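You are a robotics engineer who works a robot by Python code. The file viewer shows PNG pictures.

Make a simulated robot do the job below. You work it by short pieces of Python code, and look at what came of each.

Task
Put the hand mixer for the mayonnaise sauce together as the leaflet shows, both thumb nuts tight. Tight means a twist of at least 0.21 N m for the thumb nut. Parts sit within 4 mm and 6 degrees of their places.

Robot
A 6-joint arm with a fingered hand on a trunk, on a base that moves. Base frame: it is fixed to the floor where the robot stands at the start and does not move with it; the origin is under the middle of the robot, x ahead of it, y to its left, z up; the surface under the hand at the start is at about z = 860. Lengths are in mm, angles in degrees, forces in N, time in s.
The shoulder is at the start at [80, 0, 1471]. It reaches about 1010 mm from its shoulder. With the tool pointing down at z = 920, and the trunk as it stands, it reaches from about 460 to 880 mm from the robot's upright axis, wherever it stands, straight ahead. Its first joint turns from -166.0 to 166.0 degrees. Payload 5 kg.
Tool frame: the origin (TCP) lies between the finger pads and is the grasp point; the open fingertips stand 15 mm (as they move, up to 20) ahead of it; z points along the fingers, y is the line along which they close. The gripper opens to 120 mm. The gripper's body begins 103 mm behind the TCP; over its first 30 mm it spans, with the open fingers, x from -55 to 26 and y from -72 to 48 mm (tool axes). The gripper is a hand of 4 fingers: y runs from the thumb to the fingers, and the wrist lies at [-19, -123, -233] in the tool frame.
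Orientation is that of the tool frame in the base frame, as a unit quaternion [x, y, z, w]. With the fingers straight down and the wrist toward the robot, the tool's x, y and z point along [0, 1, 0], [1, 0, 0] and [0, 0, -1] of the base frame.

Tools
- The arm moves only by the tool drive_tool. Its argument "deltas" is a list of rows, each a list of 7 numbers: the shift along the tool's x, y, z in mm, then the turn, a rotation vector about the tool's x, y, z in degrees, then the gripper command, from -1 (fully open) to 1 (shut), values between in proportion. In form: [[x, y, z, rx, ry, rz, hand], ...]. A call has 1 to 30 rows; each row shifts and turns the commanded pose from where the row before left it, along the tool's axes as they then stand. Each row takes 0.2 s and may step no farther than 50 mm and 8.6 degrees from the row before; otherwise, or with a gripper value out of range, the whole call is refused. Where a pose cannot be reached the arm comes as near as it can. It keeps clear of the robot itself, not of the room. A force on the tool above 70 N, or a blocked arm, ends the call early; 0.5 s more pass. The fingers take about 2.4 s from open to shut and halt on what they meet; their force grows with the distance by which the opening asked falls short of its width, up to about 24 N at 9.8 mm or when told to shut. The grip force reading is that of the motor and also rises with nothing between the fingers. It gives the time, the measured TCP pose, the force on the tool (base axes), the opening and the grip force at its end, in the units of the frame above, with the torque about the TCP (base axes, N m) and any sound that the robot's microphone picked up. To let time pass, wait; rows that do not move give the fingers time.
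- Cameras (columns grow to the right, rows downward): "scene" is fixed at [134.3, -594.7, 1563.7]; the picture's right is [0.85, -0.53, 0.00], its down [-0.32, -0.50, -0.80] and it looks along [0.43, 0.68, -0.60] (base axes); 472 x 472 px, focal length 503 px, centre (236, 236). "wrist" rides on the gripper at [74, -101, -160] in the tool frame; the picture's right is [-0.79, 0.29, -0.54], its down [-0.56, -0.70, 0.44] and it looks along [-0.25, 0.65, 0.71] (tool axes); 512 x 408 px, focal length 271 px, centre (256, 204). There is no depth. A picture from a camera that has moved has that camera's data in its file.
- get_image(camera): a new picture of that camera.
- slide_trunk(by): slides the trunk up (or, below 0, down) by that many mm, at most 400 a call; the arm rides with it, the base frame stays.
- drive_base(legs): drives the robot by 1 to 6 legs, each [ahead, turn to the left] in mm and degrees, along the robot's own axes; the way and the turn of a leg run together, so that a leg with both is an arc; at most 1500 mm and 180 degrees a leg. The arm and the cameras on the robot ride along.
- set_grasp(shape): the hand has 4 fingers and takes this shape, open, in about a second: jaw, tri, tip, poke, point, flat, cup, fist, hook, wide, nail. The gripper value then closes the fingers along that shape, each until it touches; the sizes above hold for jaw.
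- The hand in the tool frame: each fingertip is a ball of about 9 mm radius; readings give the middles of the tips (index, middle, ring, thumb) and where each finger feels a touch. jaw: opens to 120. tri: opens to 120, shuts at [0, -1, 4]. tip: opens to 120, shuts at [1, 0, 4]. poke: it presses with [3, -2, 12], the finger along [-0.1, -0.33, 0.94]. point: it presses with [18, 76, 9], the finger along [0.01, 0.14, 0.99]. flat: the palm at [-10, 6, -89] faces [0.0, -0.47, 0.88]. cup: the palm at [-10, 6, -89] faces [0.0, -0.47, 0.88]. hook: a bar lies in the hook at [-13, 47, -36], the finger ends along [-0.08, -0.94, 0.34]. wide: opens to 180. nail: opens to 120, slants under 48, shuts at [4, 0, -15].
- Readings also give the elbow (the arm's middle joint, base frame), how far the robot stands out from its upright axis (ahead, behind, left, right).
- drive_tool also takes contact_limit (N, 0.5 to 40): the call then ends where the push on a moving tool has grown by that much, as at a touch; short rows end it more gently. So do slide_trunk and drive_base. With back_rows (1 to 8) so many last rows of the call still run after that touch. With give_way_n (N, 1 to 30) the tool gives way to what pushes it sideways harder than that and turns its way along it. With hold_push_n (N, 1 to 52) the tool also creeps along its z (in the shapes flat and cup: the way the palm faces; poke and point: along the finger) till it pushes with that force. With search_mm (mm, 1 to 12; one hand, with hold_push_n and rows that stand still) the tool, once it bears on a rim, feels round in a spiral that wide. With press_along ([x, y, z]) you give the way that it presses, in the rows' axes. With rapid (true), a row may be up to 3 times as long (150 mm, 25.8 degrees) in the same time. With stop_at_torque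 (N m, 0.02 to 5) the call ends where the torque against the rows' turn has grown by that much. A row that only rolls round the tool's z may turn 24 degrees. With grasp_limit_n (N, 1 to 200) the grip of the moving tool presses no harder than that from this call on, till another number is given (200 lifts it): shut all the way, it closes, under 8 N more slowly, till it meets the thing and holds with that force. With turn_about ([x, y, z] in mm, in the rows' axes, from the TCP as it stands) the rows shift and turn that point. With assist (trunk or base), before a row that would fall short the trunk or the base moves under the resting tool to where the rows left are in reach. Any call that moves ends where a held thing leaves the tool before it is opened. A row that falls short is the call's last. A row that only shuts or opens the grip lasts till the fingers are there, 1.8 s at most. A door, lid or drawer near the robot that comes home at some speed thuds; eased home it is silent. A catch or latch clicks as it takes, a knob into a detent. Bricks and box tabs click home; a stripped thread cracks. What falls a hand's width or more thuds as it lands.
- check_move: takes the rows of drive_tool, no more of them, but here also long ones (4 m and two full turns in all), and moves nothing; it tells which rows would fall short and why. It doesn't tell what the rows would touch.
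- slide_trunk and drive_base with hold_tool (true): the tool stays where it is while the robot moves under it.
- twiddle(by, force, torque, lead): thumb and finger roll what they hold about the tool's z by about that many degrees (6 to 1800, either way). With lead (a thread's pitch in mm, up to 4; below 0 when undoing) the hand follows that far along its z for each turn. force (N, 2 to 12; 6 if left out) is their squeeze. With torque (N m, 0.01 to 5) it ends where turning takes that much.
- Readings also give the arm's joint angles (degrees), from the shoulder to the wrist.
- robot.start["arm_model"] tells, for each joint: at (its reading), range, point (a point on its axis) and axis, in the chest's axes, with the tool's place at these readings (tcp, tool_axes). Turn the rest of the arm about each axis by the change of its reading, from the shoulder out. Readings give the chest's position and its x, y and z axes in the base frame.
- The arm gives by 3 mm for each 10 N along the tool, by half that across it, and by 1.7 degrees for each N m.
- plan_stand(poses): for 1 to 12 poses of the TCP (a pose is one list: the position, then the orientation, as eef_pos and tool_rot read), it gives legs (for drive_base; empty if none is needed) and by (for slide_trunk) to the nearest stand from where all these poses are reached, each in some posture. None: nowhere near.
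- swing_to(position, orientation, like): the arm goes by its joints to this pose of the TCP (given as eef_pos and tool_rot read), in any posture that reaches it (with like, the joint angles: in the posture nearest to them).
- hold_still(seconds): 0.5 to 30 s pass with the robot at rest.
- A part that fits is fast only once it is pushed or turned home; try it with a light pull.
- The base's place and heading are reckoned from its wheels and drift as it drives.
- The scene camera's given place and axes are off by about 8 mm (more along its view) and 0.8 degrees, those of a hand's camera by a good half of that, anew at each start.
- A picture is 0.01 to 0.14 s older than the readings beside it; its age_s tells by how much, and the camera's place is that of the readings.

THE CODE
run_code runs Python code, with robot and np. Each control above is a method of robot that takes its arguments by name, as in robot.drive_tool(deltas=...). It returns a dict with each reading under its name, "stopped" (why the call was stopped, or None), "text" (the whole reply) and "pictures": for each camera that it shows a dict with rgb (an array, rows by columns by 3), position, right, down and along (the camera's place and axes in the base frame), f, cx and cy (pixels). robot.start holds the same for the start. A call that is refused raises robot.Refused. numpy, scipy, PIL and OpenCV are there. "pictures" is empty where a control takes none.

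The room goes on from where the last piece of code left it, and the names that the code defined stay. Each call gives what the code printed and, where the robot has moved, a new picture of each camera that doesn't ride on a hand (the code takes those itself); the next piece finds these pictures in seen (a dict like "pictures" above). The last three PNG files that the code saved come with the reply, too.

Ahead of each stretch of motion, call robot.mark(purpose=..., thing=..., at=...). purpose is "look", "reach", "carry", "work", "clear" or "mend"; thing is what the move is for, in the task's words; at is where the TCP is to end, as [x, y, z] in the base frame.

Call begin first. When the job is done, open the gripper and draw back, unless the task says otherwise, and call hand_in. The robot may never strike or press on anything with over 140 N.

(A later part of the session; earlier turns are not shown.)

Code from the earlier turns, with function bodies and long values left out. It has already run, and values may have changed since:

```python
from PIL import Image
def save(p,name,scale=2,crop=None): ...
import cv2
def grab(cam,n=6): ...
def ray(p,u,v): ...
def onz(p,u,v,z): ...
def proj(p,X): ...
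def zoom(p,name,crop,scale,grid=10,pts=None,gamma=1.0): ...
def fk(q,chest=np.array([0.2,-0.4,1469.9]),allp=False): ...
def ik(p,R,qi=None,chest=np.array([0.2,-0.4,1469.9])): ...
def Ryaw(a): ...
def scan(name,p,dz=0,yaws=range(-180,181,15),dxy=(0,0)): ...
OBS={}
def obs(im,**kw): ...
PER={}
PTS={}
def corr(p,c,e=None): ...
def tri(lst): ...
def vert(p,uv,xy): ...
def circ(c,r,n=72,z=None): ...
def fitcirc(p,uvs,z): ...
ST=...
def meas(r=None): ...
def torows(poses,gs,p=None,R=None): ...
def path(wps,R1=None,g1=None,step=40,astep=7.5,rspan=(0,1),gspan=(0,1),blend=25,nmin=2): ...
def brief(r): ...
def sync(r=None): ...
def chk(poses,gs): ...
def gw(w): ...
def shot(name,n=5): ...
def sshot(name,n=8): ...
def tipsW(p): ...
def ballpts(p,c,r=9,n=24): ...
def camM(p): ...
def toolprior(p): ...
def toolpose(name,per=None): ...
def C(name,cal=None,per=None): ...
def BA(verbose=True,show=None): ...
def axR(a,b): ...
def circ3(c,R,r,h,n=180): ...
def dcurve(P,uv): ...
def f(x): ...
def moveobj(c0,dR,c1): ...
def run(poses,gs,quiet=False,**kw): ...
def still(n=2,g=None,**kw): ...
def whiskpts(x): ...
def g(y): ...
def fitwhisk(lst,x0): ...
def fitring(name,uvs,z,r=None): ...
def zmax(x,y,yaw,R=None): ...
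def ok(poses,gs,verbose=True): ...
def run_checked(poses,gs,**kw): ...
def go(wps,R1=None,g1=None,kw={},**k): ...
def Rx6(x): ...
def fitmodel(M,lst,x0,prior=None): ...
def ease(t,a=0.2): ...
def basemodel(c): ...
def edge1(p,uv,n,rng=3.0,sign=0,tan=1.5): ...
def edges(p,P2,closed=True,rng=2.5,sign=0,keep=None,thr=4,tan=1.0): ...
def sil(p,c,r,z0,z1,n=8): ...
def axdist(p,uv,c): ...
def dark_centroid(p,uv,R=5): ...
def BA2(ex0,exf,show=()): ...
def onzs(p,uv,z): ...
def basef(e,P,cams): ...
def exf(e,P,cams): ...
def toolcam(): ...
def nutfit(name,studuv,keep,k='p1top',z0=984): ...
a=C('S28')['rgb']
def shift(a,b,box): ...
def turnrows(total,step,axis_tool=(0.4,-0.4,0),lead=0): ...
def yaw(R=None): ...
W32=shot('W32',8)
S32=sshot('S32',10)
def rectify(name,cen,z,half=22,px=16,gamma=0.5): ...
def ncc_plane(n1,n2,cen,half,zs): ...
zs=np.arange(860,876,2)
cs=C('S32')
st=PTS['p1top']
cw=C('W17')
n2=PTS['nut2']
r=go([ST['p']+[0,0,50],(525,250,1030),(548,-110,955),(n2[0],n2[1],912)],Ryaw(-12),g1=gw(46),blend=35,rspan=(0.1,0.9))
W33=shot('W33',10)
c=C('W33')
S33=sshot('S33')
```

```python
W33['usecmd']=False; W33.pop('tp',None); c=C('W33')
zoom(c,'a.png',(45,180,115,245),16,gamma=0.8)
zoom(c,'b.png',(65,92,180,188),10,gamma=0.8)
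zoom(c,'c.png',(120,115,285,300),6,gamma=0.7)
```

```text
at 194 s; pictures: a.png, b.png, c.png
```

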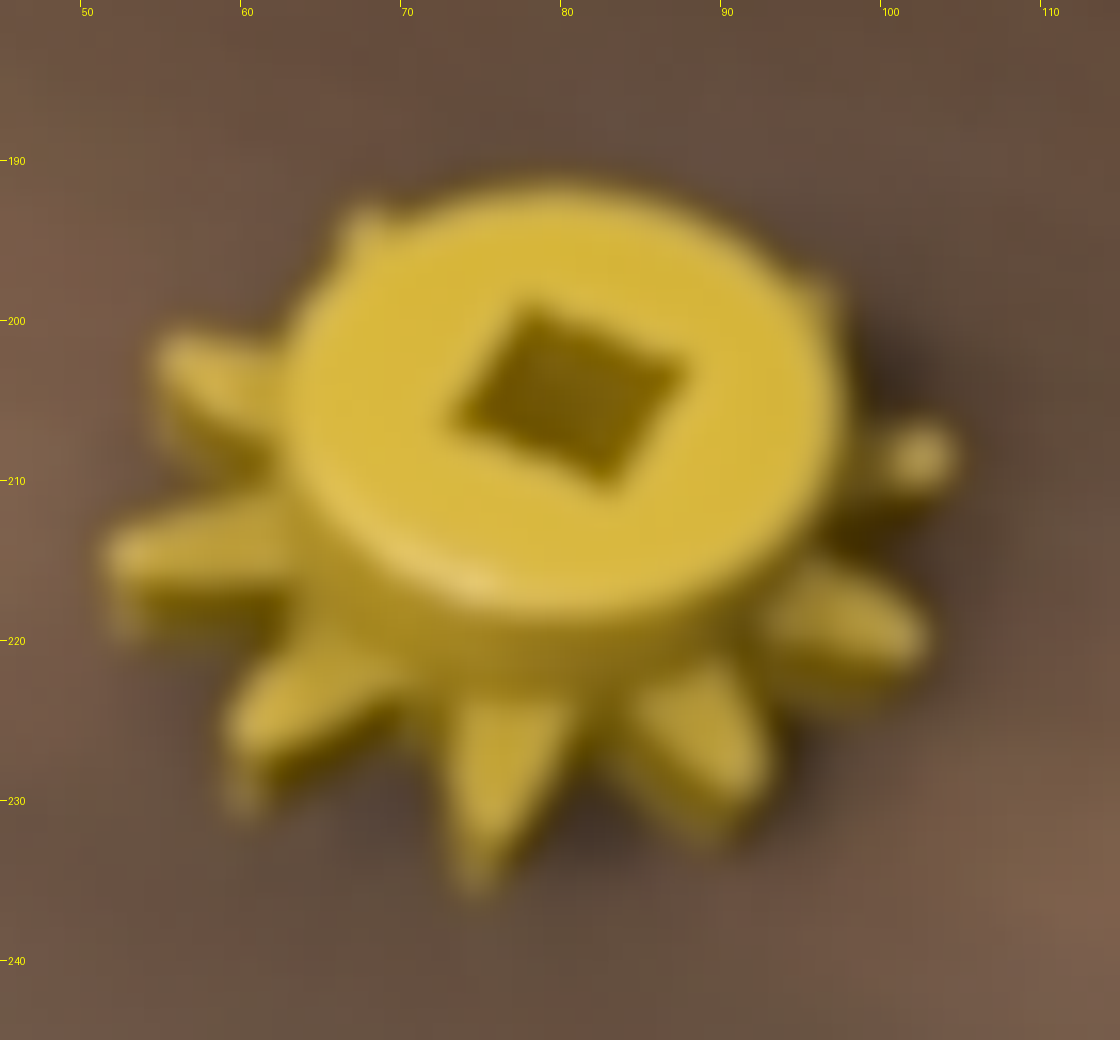

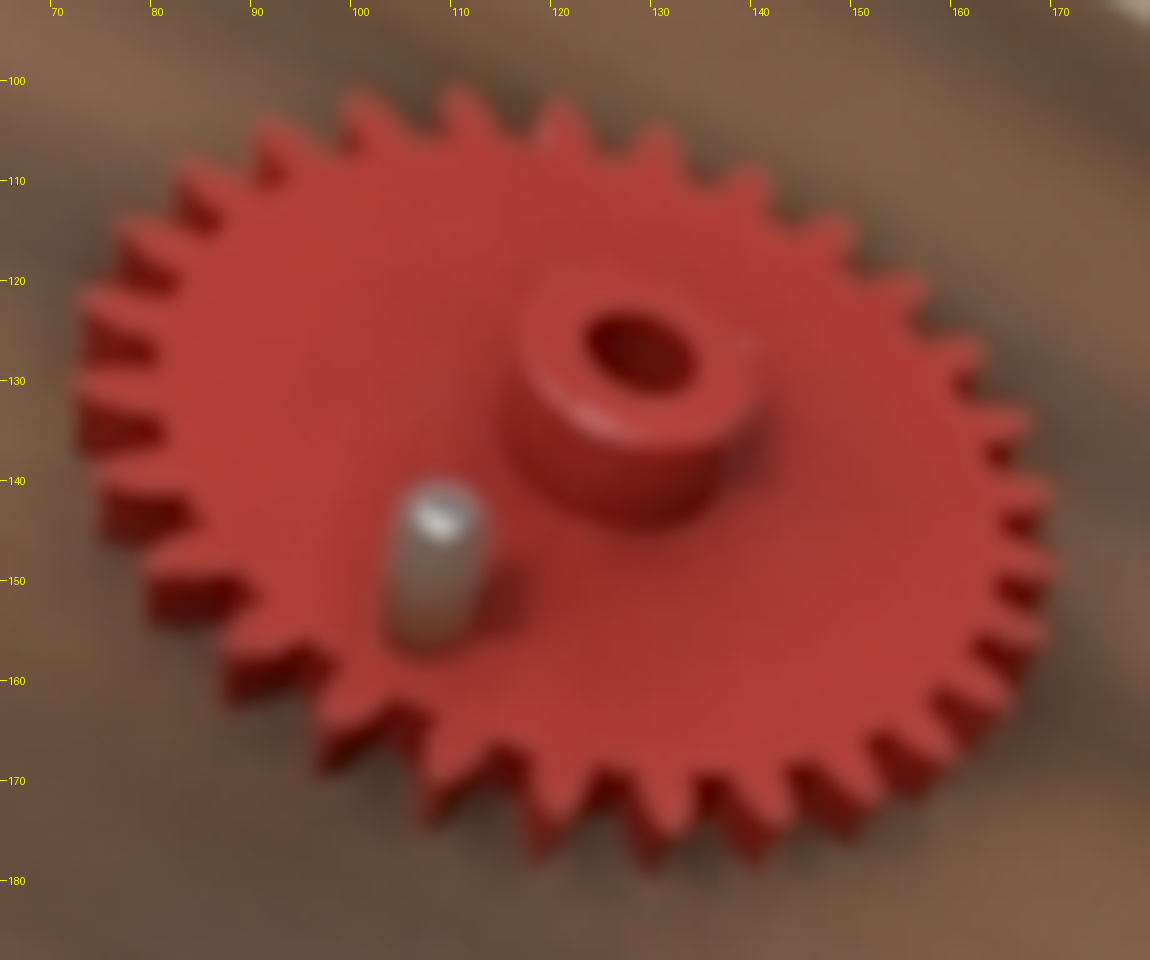

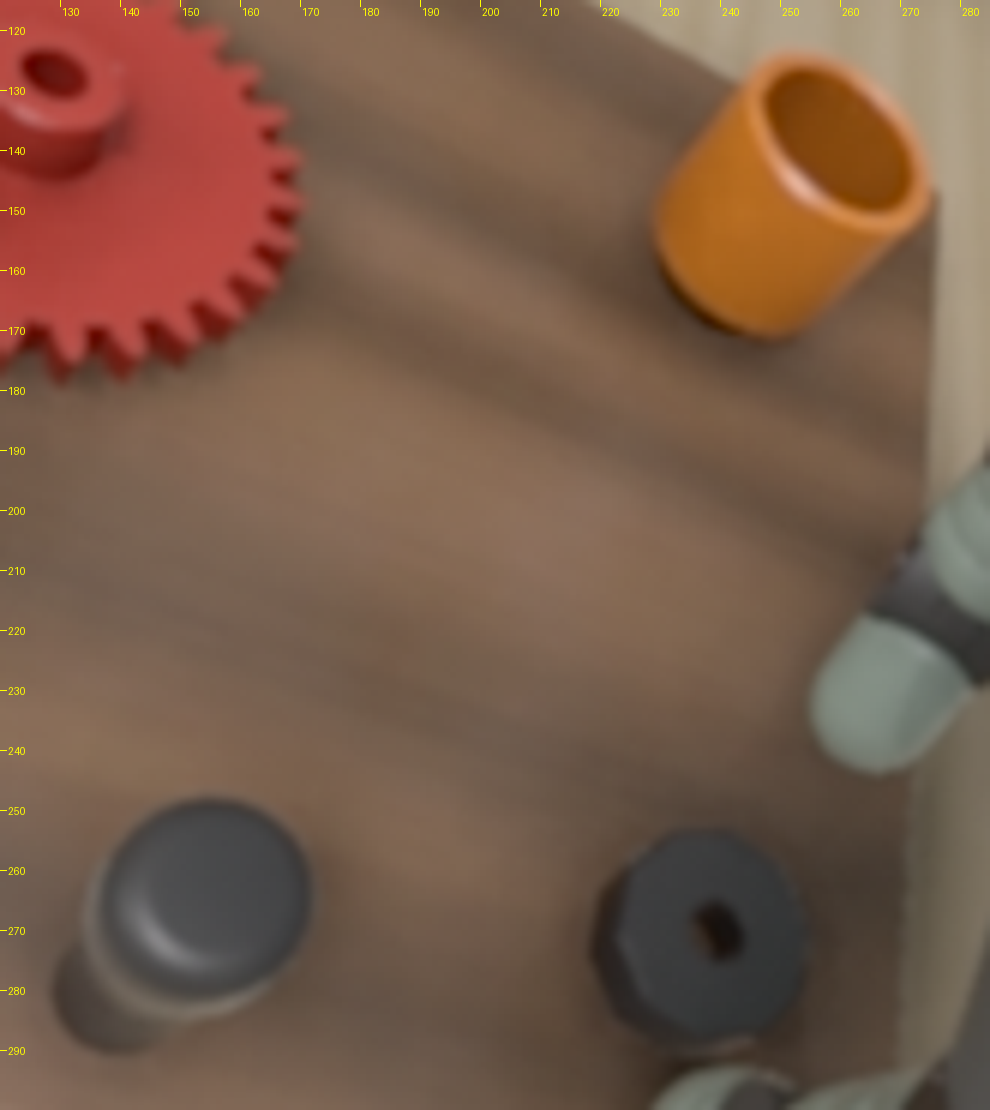

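```python
obs('W33',pinion=(80.5,204.7),ghub=(129,127.2),gpin=(109.1,143.5),hand=(155.3,263.8,0.7),fun=(259.6,138.3),nut2=(239.3,270.3),tr3=(276.7,147,0.8))
r=BA(show=['pinion','ghub','gpin','hand','fun','nut2']); print(PER['W33'].round(2))
def resync(name):
    ST['p'],ST['R']=toolpose(name)
resync('W33'); c=C('W33')
pn=PTS['pinion']
SQ=np.array([onz(c,u,v,pn[2]) for u,v in [(78,198.5),(88.3,202.5),(83.2,211),(72.7,206.5)]]); print('square',[ (np.linalg.norm(SQ[i]-SQ[i-1]).round(2),np.degrees(np.arctan2(*(SQ[i]-SQ[i-1])[1::-1])).round(1)) for i in range(4)])
tt=np.array([(67.5,193.3),(55.3,202),(51.8,214.5),(60,226.3),(75.3,232),(92,229.5),(102.7,220.5),(104.3,208.3),(96.7,197.7)])
from scipy.optimize import minimize_scalar
zt=minimize_scalar(lambda z:np.std(np.linalg.norm(onzs(c,tt,z)[:,:2]-pn[:2],axis=1)),bounds=(868,884),method='bounded').x
D=onzs(c,tt,zt)[:,:2]-pn[:2]; print('pinion teeth z',zt,np.linalg.norm(D,axis=1).round(1),np.degrees(np.arctan2(D[:,1],D[:,0])).round(1))
print('pinion hub r',fitcirc(c,[(63,205),(70,195),(80,191.5),(93,197),(97.5,206),(90,216),(78,218.5),(67,213.5)],pn[2]))
gh=PTS['ghub']
gt=np.array([(100.5,101),(110.5,100.7),(121.3,101.7),(131.3,104.3),(141,108.3),(149.7,113.7),(157.5,120),(163.5,126.7),(168,134),(170,141.5),(170.3,149),(169,156),(166,162.5),(160,168),(152.5,172.7),(143,174.7),(132.3,175.3),(120.5,174),(108.7,170.5),(97,164.5),(87.3,157.3),(79.5,148.7),(74.5,139.5),(72.3,130.3),(72.7,121.7),(76.7,114.3),(83,108.3),(91.3,103.7)])
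zg=minimize_scalar(lambda z:np.std(np.linalg.norm(onzs(c,gt,z)[:,:2]-gh[:2],axis=1)),bounds=(868,884),method='bounded').x
D=onzs(c,gt,zg)[:,:2]-gh[:2]; A=np.degrees(np.arctan2(D[:,1],D[:,0])); print('gear teeth',len(gt),'z',zg,np.linalg.norm(D,axis=1).mean().round(1),A.round(1))
d=PTS['gpin']-gh; print('crank',np.linalg.norm(d[:2]),np.degrees(np.arctan2(d[1],d[0])))
print('gear hub r',fitcirc(c,[(117,126),(122,133),(131,136.7),(140,133),(141,127),(124,118.5)],gh[2]),'hole',fitcirc(c,[(123.3,126),(127,123),(133,125.5),(134.6,129),(131,131.3),(125,129.5)],gh[2]))
print('funnel r',fitcirc(c,[(244.7,131),(252,123.3),(265,127),(273.5,138),(274.5,149),(265,154.3),(252,147)],PTS['fun'][2]))
n2=PTS['nut2']
tgt=np.r_[n2[:2],882.7]-ST['R']@np.array([0.6,-0.2,0])
r=go([tgt],g1=gw(44),step=16,nmin=3)
r=still(1,1.0,grasp_limit_n=12)
W34=shot('W34',6); c=C('W34')
zoom(c,'a.png',(200,200,320,330),8,gamma=0.6)
```

```text
cal s [-0.26 -4.96 -3.66 -0.   -0.42  1.27] w [ 0.48 -2.62  4.07 -0.14 -0.37  0.08] sd w [0.42 0.4  0.46 0.07 0.08 0.06]
fun [ 676.9 -122.5  909.1] [0.7 0.6 0.8]
ghub [633.6 -16.4 886.4] [0.7 0.5 0.9]
gpin [607.5 -11.5 889.8] [0.5 0.4 0.7]
hand [527.6 -68.7 905.7] [0.6 0.6 1. ]
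nut2 [ 552.  -136.9  882.2] [0.5 0.6 0.8]
pinion [556.7 -15.5 885.2] [0.5 0.4 0.8]
rms 0.44 big []
tobs [ 0.4  0.8 -0.7 -0.1 -0.4  0.6  0.  -0.3  0.2 -0.1 -0.2 -0.3  0.1 -0.8]
[ 0.3   0.64 -0.07 -0.01  0.02  0.01]
square [(np.float64(6.43), np.float64(-1.2)), (np.float64(6.26), np.float64(-91.1)), (np.float64(6.78), np.float64(179.7)), (np.float64(6.38), np.float64(85.7))]
pinion teeth z 874.8403650332388 [14.9 14.7 14.9 14.7 14.8 15.  15.1 14.9 14.9] [  51.3   87.9  123.5  160.1 -164.1 -127.4  -92.2  -55.7  -19.1]
pinion hub r (array([556.55232147, -15.73254786]), np.float64(9.352726967104728))
gear teeth 28 z 874.3933584233871 37.6 [  52.7   40.3   27.    14.6    1.9  -10.9  -24.1  -36.6  -49.4  -62.3  -75.5  -88.3 -100.8 -114.  -127.  -139.3 -151.9 -164.7 -177.3  169.3  156.7
  143.7  130.8  117.9  105.2   92.3   79.3   65.7]
crank 26.583687612897535 169.32032039791878
gear hub r (array([633.70879856, -16.81969467]), np.float64(9.054739818756945)) hole (array([633.61339774, -16.44067828]), np.float64(4.170537229340558))
funnel r (array([ 677.69069356, -123.43024551]), np.float64(18.713741267231786))
t 194.5 pos [ 552.5 -138.4  882.9] cmd-meas [-0.4  0.9 -0.2] rot err [-0.05  0.17  0.02] F [0.1, 1.0, 1.7] T [-0.01, -0.04, 0.01] w 46.3 gf 0.1 stopped None
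    fingertips: [[0.3, 30.5, 3.8], [-11.1, -4.7, -55.5], [-33.4, -7.2, -65.4], [0.2, -32.6, 3.0]]
    touch: [[4.3, 33.4, 15.5], -, -, -]
    joint angles: [20.7, -0.8, 0.0, 91.3, 6.3, -54.1, -10.4]
    joints allow a turn about the tool's z of: [160.0, -140.0]
    chest position: [-0.2, -0.1, 1559.2]
t 195.4 pos [ 553.1 -139.7  884.1] cmd-meas [-1.   2.2 -1.4] rot err [0.14 0.47 0.02] F [1.6, -0.3, 4.4] T [0.0, -0.14, -0.01] w 21.6 gf 0.1 stopped None
    mean force: [0.53, 0.3, 3.96]
    fingertips: [[1.0, 22.4, 5.7], [-11.0, -3.9, -56.0], [-33.4, -7.2, -65.4], [-0.5, -23.5, 3.7]]
    touch: [[4.1, 23.8, 15.3], -, -, [-1.0, -13.7, 3.7]]
    joint angles: [20.7, -0.8, 0.0, 91.4, 6.3, -53.8, -10.4]
    joints allow a turn about the tool's z of: [160.0, -140.0]
    chest position: [0.1, -0.3, 1559.2]
at 195 s; pictures: scene, a.png
```

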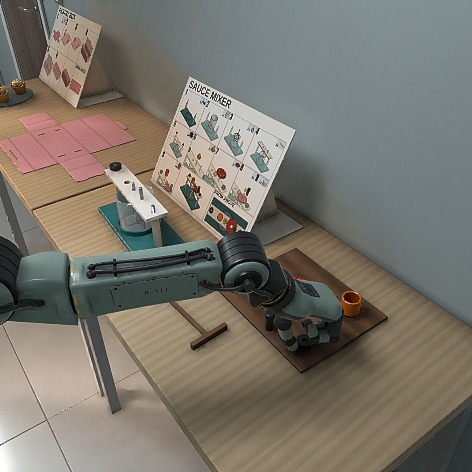

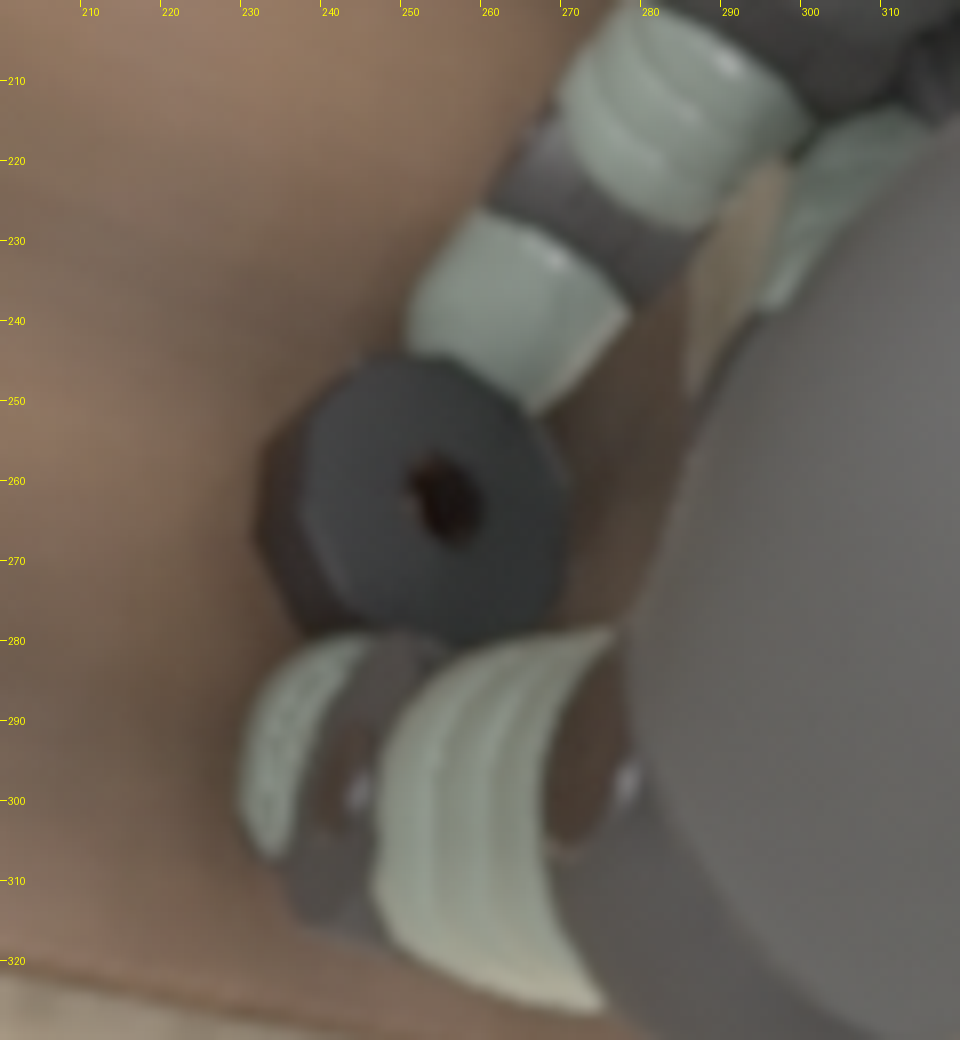

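```python
r=run_checked([(ST['p']+[0,0,2.2],ST['R'])]*3,[1.0]*3,grasp_limit_n=12)
W34=shot('W34',6); c=C('W34')
zoom(c,'a.png',(200,200,320,330),8,gamma=0.6)
```

```text
t 196.5 pos [ 552.7 -137.8  883.6] cmd-meas [-0.6  0.3  1.3] rot err [-0.05  0.17  0.02] F [-0.7, 0.2, 1.0] T [-0.01, -0.04, 0.02] w 21.6 gf 11.9 stopped None
    mean force: [0.69, -0.36, 0.77]
    fingertips: [[1.4, 20.5, 5.5], [-10.5, -3.8, -65.7], [-33.2, -6.8, -74.3], [-0.5, -21.0, 4.1]]
    touch: [[2.0, 13.8, 5.4], -, -, [-0.8, -13.8, 4.1]]
    joint angles: [20.6, -0.9, 0.0, 91.6, 6.1, -54.4, -10.3]
    joints allow a turn about the tool's z of: [160.0, -140.0]
    chest position: [0.3, -0.4, 1559.1]
at 196 s; pictures: scene, a.png
```

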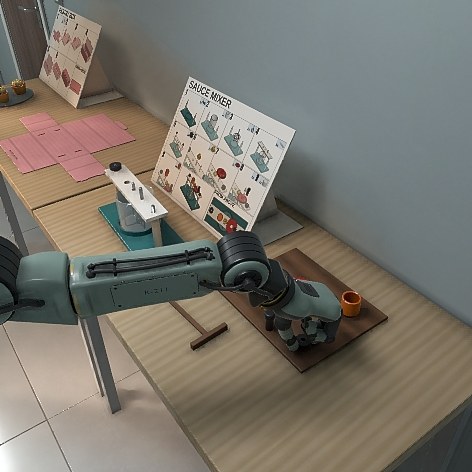

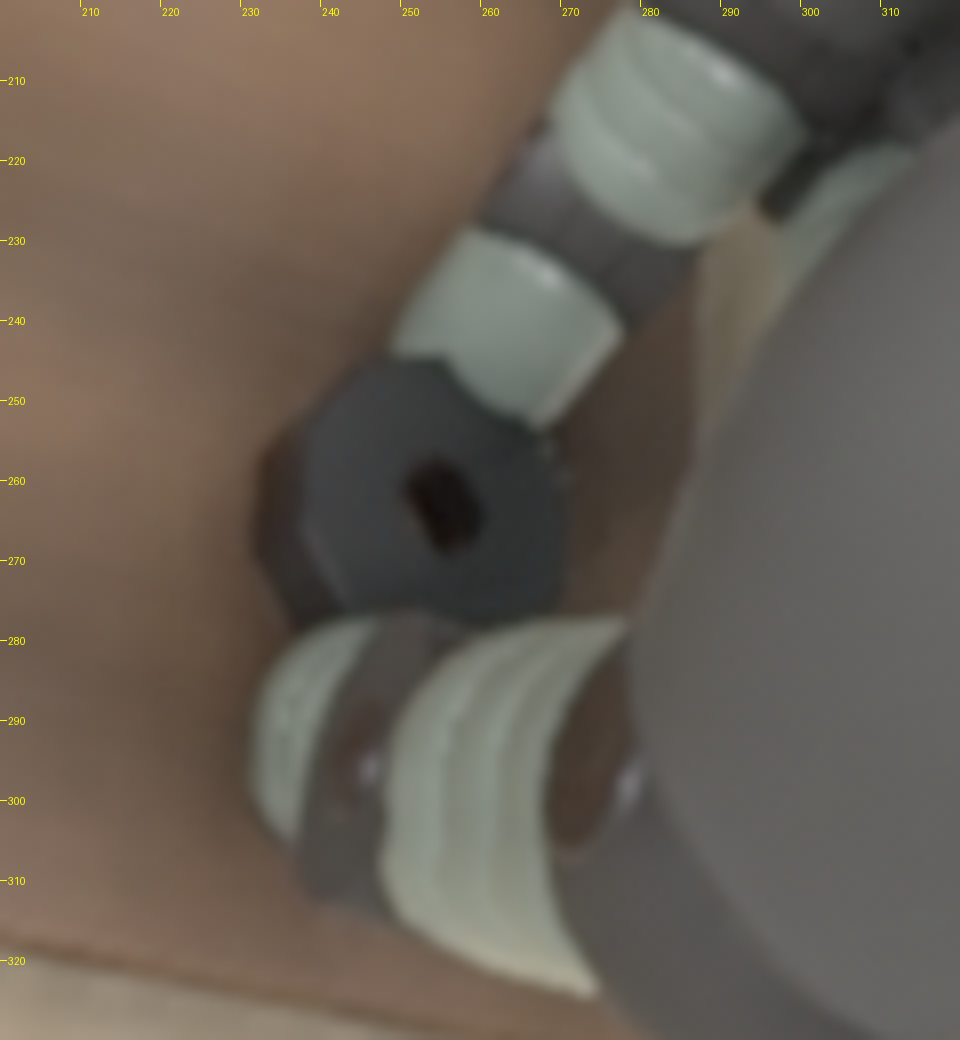

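```python
robot.mark(purpose='carry',thing='thumb nut',at=[460,267,992])
r=go([ST['p']+[0,0,65],(505,120,1020),(460.3,266,1028),(460.3,266,1010)],Ryaw(15),blend=45,rspan=(0.1,0.9))
W35=shot('W35',10); W35['usecmd']=False; c=C('W35'); S35=sshot('S35',12); cs=C('S35')
zoom(c,'a.png',(0,0,512,408),2.4,grid=20,pts=proj(c,np.array([PTS[k] for k in ('p1top','p2top','wt2','lfBL','lfBR','bc3','pinion','hand','tr1','cap','gpin')])))
zoom(c,'b.png',(195,215,295,315),10,gamma=0.6,pts=[proj(c,PTS['p2top'])])
zoom(cs,'c.png',(125,170,180,225),18,gamma=0.7)
```

```text
t 200.1 pos [ 459.8  263.4 1008.9] cmd-meas [0.5 2.6 1.1] rot err [-0.    0.    0.05] F [-0.2, 0.3, -0.5] T [0.03, -0.01, -0.01] w 20.4 gf 12.0 stopped None
    fingertips: [[1.4, 20.5, 5.5], [-11.2, -2.1, -69.4], [-34.5, -5.0, -77.9], [1.2, -20.2, 4.0]]
    touch: [[0.4, 14.9, 5.2], -, -, [0.3, -13.6, 4.5]]
    joint angles: [-38.8, -3.9, 0.0, 115.8, -14.4, -77.7, 22.4]
    joints allow a turn about the tool's z of: [70.0, -110.0]
    chest position: [0.3, -0.3, 1559.1]
at 200 s; pictures: scene, a.png, b.png, c.png
```

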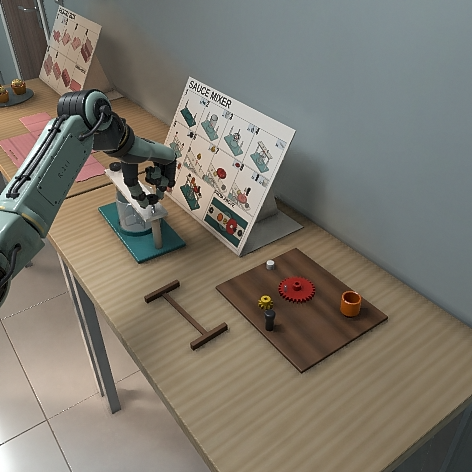

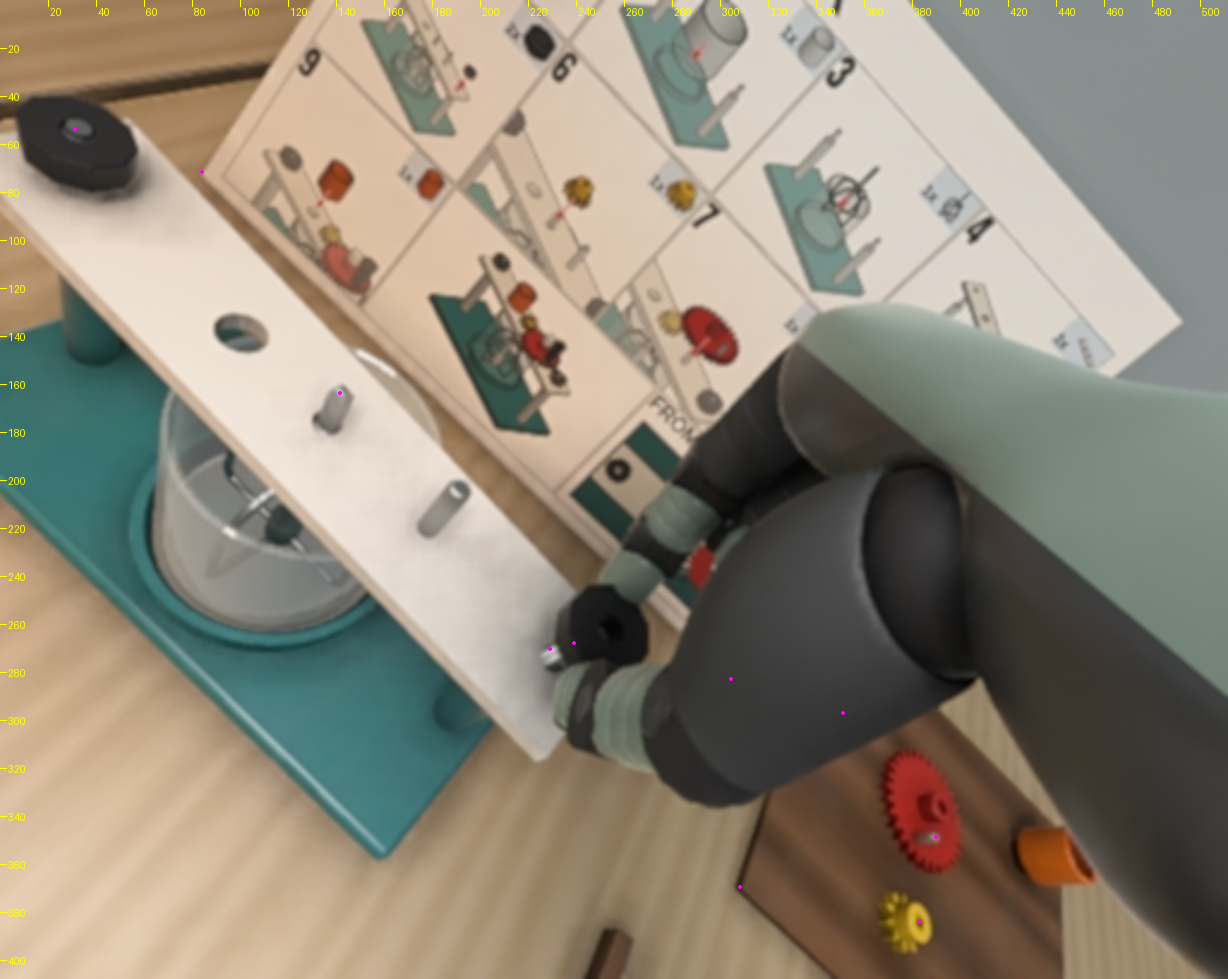

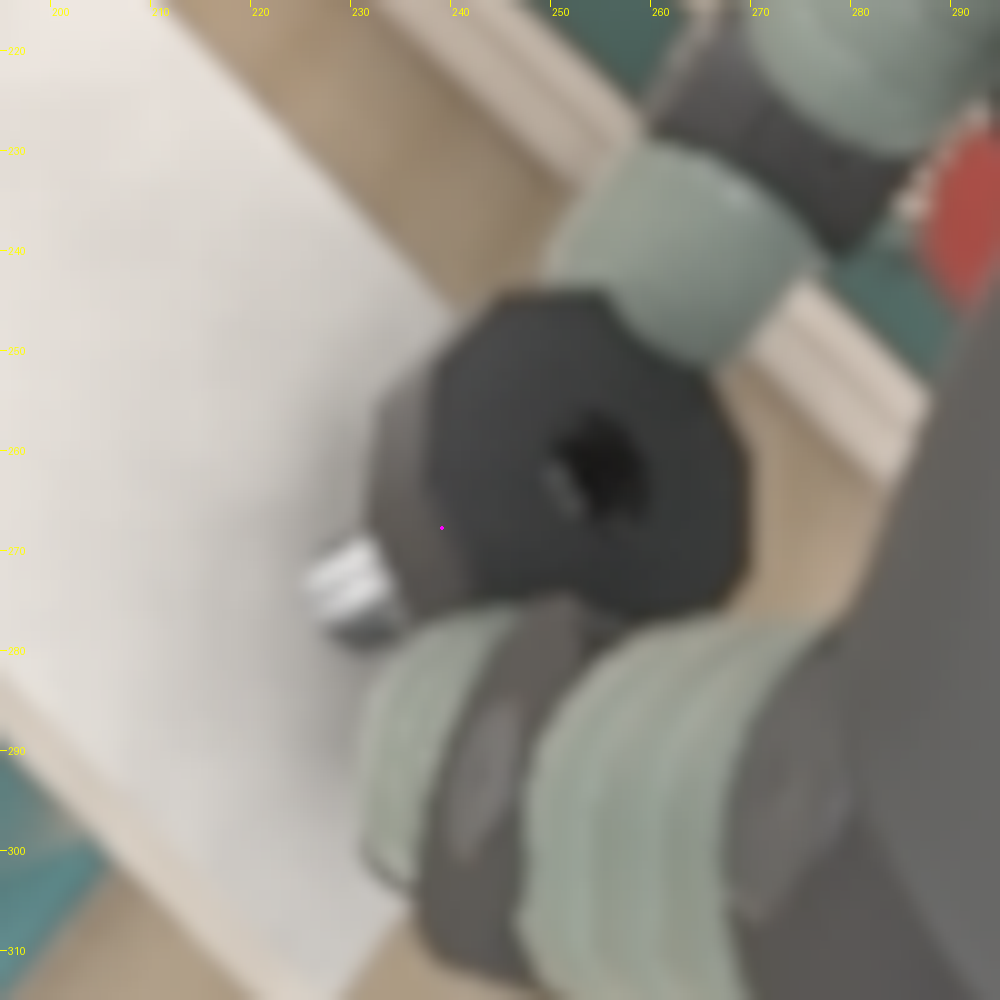

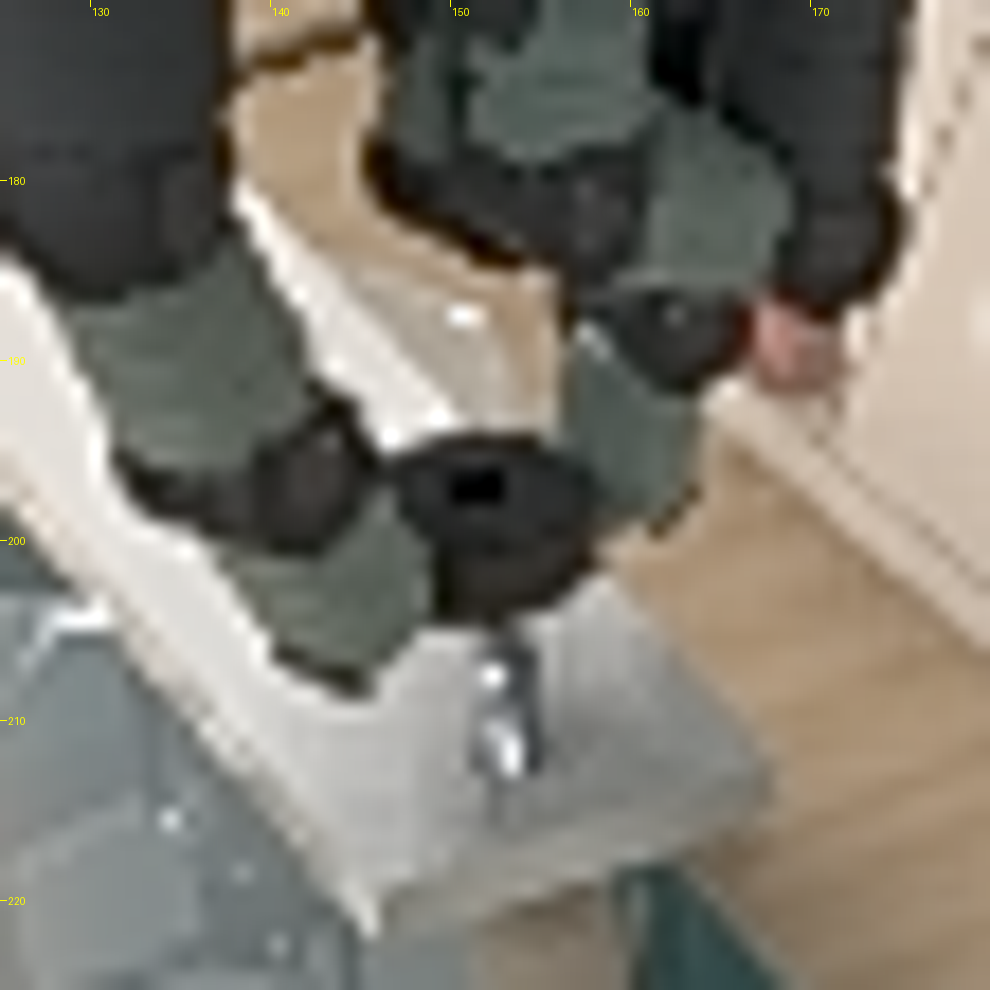

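```python
zoom(c,'a.png',(80,120,210,235),9,pts=proj(c,np.array([PTS[k] for k in ('wt2',)])))
zoom(c,'b.png',(0,25,100,95),10,gamma=0.6,pts=proj(c,np.array([PTS[k] for k in ('p1top','lfBL')])))
zoom(c,'c.png',(295,305,410,408),9,pts=proj(c,np.array([PTS[k] for k in ('pinion','gpin','ghub','tr1')])))
```

```text
at 200 s; pictures: a.png, b.png, c.png
```

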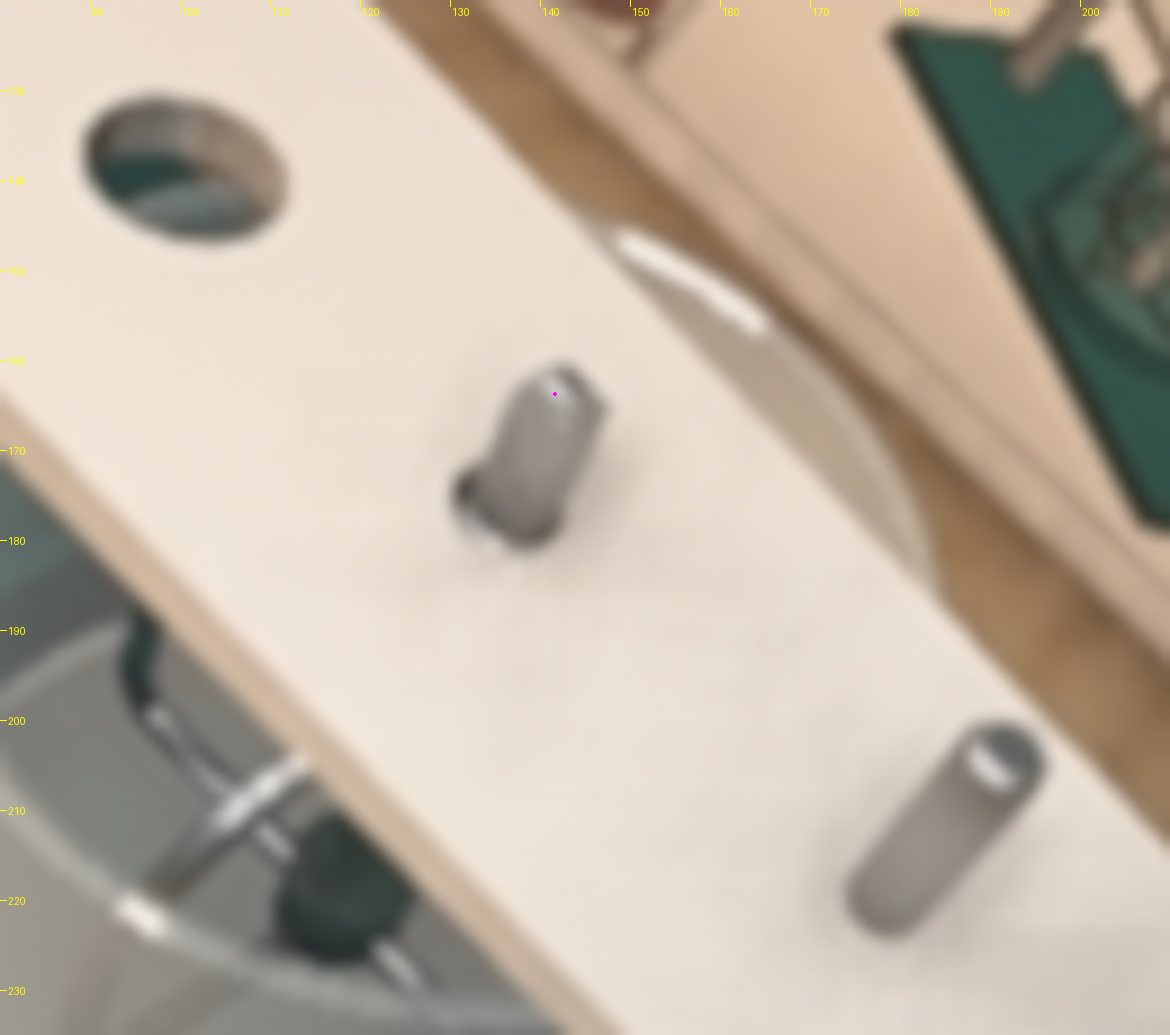

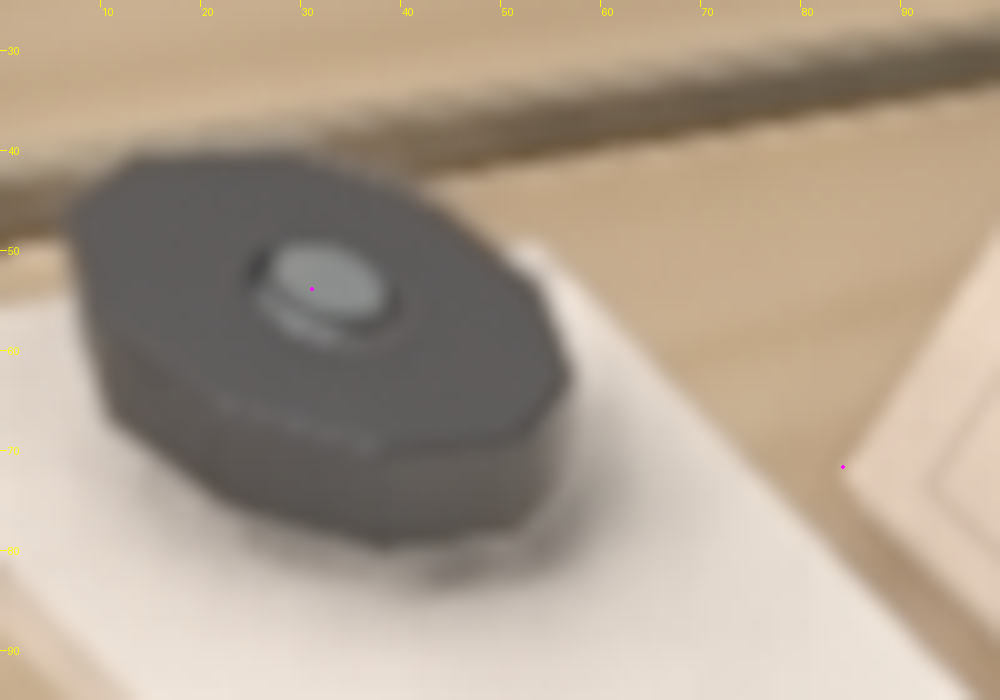

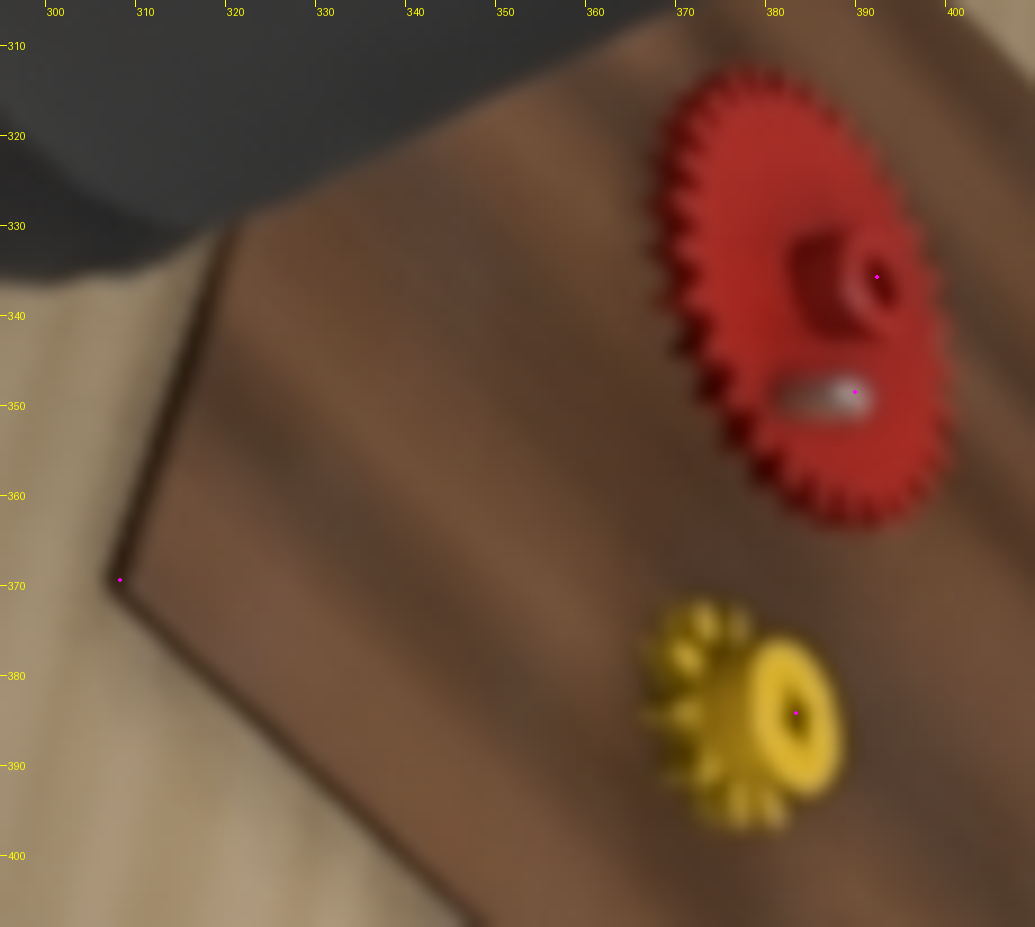

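```python
for im in ('W24','W28'): OBS[(im,'wt3')]=OBS.pop((im,'wt2'))
obs('W35',p1top=(32.7,53,0.6),lfBL=(84,72.5,0.7),wt3=(142.6,163.7,0.7),ax=(191.6,204.4,0.5),fh=(100.6,138.6),pinion=(383.5,384.6),gpin=(390,349.2,0.5),ghub=(392.7,336.5,0.5),lfTR=(493,134,0.7))
obs('W24',ax=(186.5,198.7,0.8)); obs('S33',fh=(*dark_centroid(S33,(126.7,182.2),5.5),0.4))
r=BA(show=['p1top','p2top','p2sh','wt3','ax','fh']); print(PER['W35'].round(2))
c=C('W35'); cs=C('S35'); tp,tR=toolpose('W35'); resync('W35')
h=tri([(c,(254.6,262)),(cs,(151.6,197))]); print('hole tri',h.round(2),tR.T@(h-tp))
for z in (0,0.5,1): print(z,(tp+tR@onz(toolcam(),254.6,262,z)).round(2))
zoom(c,'b.png',(215,250,265,295),20,gamma=0.7,pts=np.vstack([proj(c,circ(PTS['p2top'],4,16,z=z)) for z in (970,985)]))
```

```text
cal s [-0.09 -5.24 -3.59 -0.01 -0.43  1.28] w [ 0.43 -2.65  3.99 -0.14 -0.36  0.07] sd w [0.42 0.4  0.47 0.07 0.07 0.06]
ax [460.7 328.  998.6] [0.5 0.4 0.8]
fh [460.9 415.2 972. ] [1.  1.1 1.6]
p1top [462.1 487.4 985.5] [0.4 0.4 0.6]
p2sh [460.2 267.8 962.3] [0.3 0.3 0.7]
p2top [460.6 267.5 985.5] [0.3 0.3 0.6]
wt3 [461.5 375.7 988.7] [0.5 0.4 0.8]
rms 0.44 big []
tobs [ 0.3  0.9 -0.7 -0.1 -0.4  0.6 -0.  -0.1  0.2  0.1 -0.2 -0.2  0.1 -0.7]
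[-0.28  0.21 -0.18 -0.02 -0.1   0.09]
hole tri [ 459.48  266.44 1007.8 ] [2.54805152 1.27389717 0.71920787]
0 [ 458.12  266.7  1008.52]
0.5 [ 458.48  266.56 1008.02]
1 [ 458.83  266.43 1007.52]
at 200 s; pictures: b.png
```

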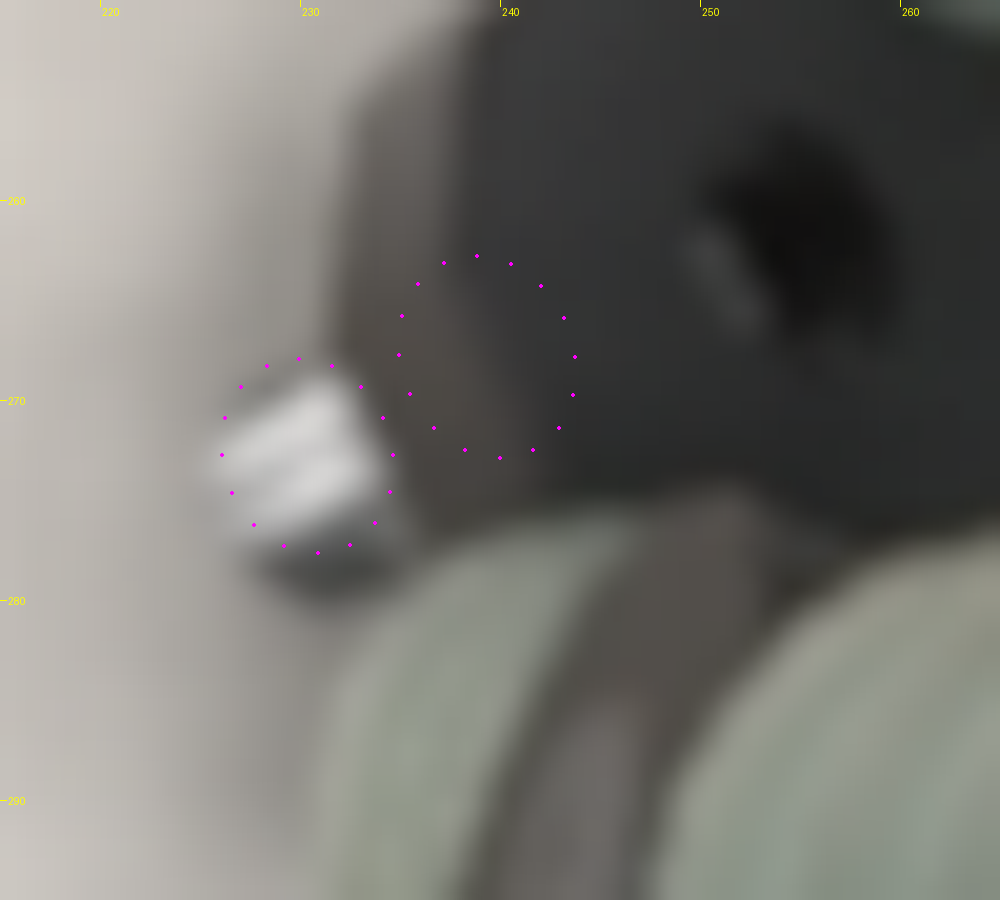

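```python
p0=ST['p']+[1.3,0.8,0]
poses=[(p0-[0,0,d],ST['R']) for d in (3,6,8,10,12,13.5,15,16.5,18,19.5,21)]
r=run_checked(poses,[1.0]*len(poses),contact_limit=2.5)
W36=shot('W36',8); W36['usecmd']=False; c=C('W36'); S36=sshot('S36',10); cs=C('S36'); print(toolpose('W36')[0])
zoom(c,'b.png',(195,215,295,315),10,gamma=0.6,pts=[proj(c,PTS['p2top'])])
zoom(cs,'c.png',(125,170,180,225),18,gamma=0.7)
```

```text
t 201.6 pos [ 461.7  264.2 1000.1] cmd-meas [-1.5  0.2  0. ] rot err [-0.22 -0.08  0.  ] F [0.3, -0.4, -0.2] T [0.0, 0.02, 0.02] w 20.2 gf 11.8 stopped stopped in row 5: the force on the tool changed by as much as was asked; the commanded pose now lies on the row's line, as far along as the tool got
    fingertips: [[1.4, 20.5, 5.5], [-11.2, -2.1, -69.4], [-34.5, -5.0, -77.9], [1.2, -20.2, 4.0]]
    touch: [[1.4, 13.6, 5.3], -, -, [0.7, -12.8, 4.3]]
    joint angles: [-38.8, -3.8, 0.0, 114.4, -14.5, -76.4, 22.8]
    joints allow a turn about the tool's z of: [70.0, -120.0]
    chest position: [-0.0, -0.4, 1559.1]
    stopped in row 5: the force on the tool changed by as much as was asked; the commanded pose now lies on the row's line, as far along as the tool got
[ 461.13593949  264.9541553  1000.60252602]
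at 202 s; pictures: scene, b.png, c.png
```

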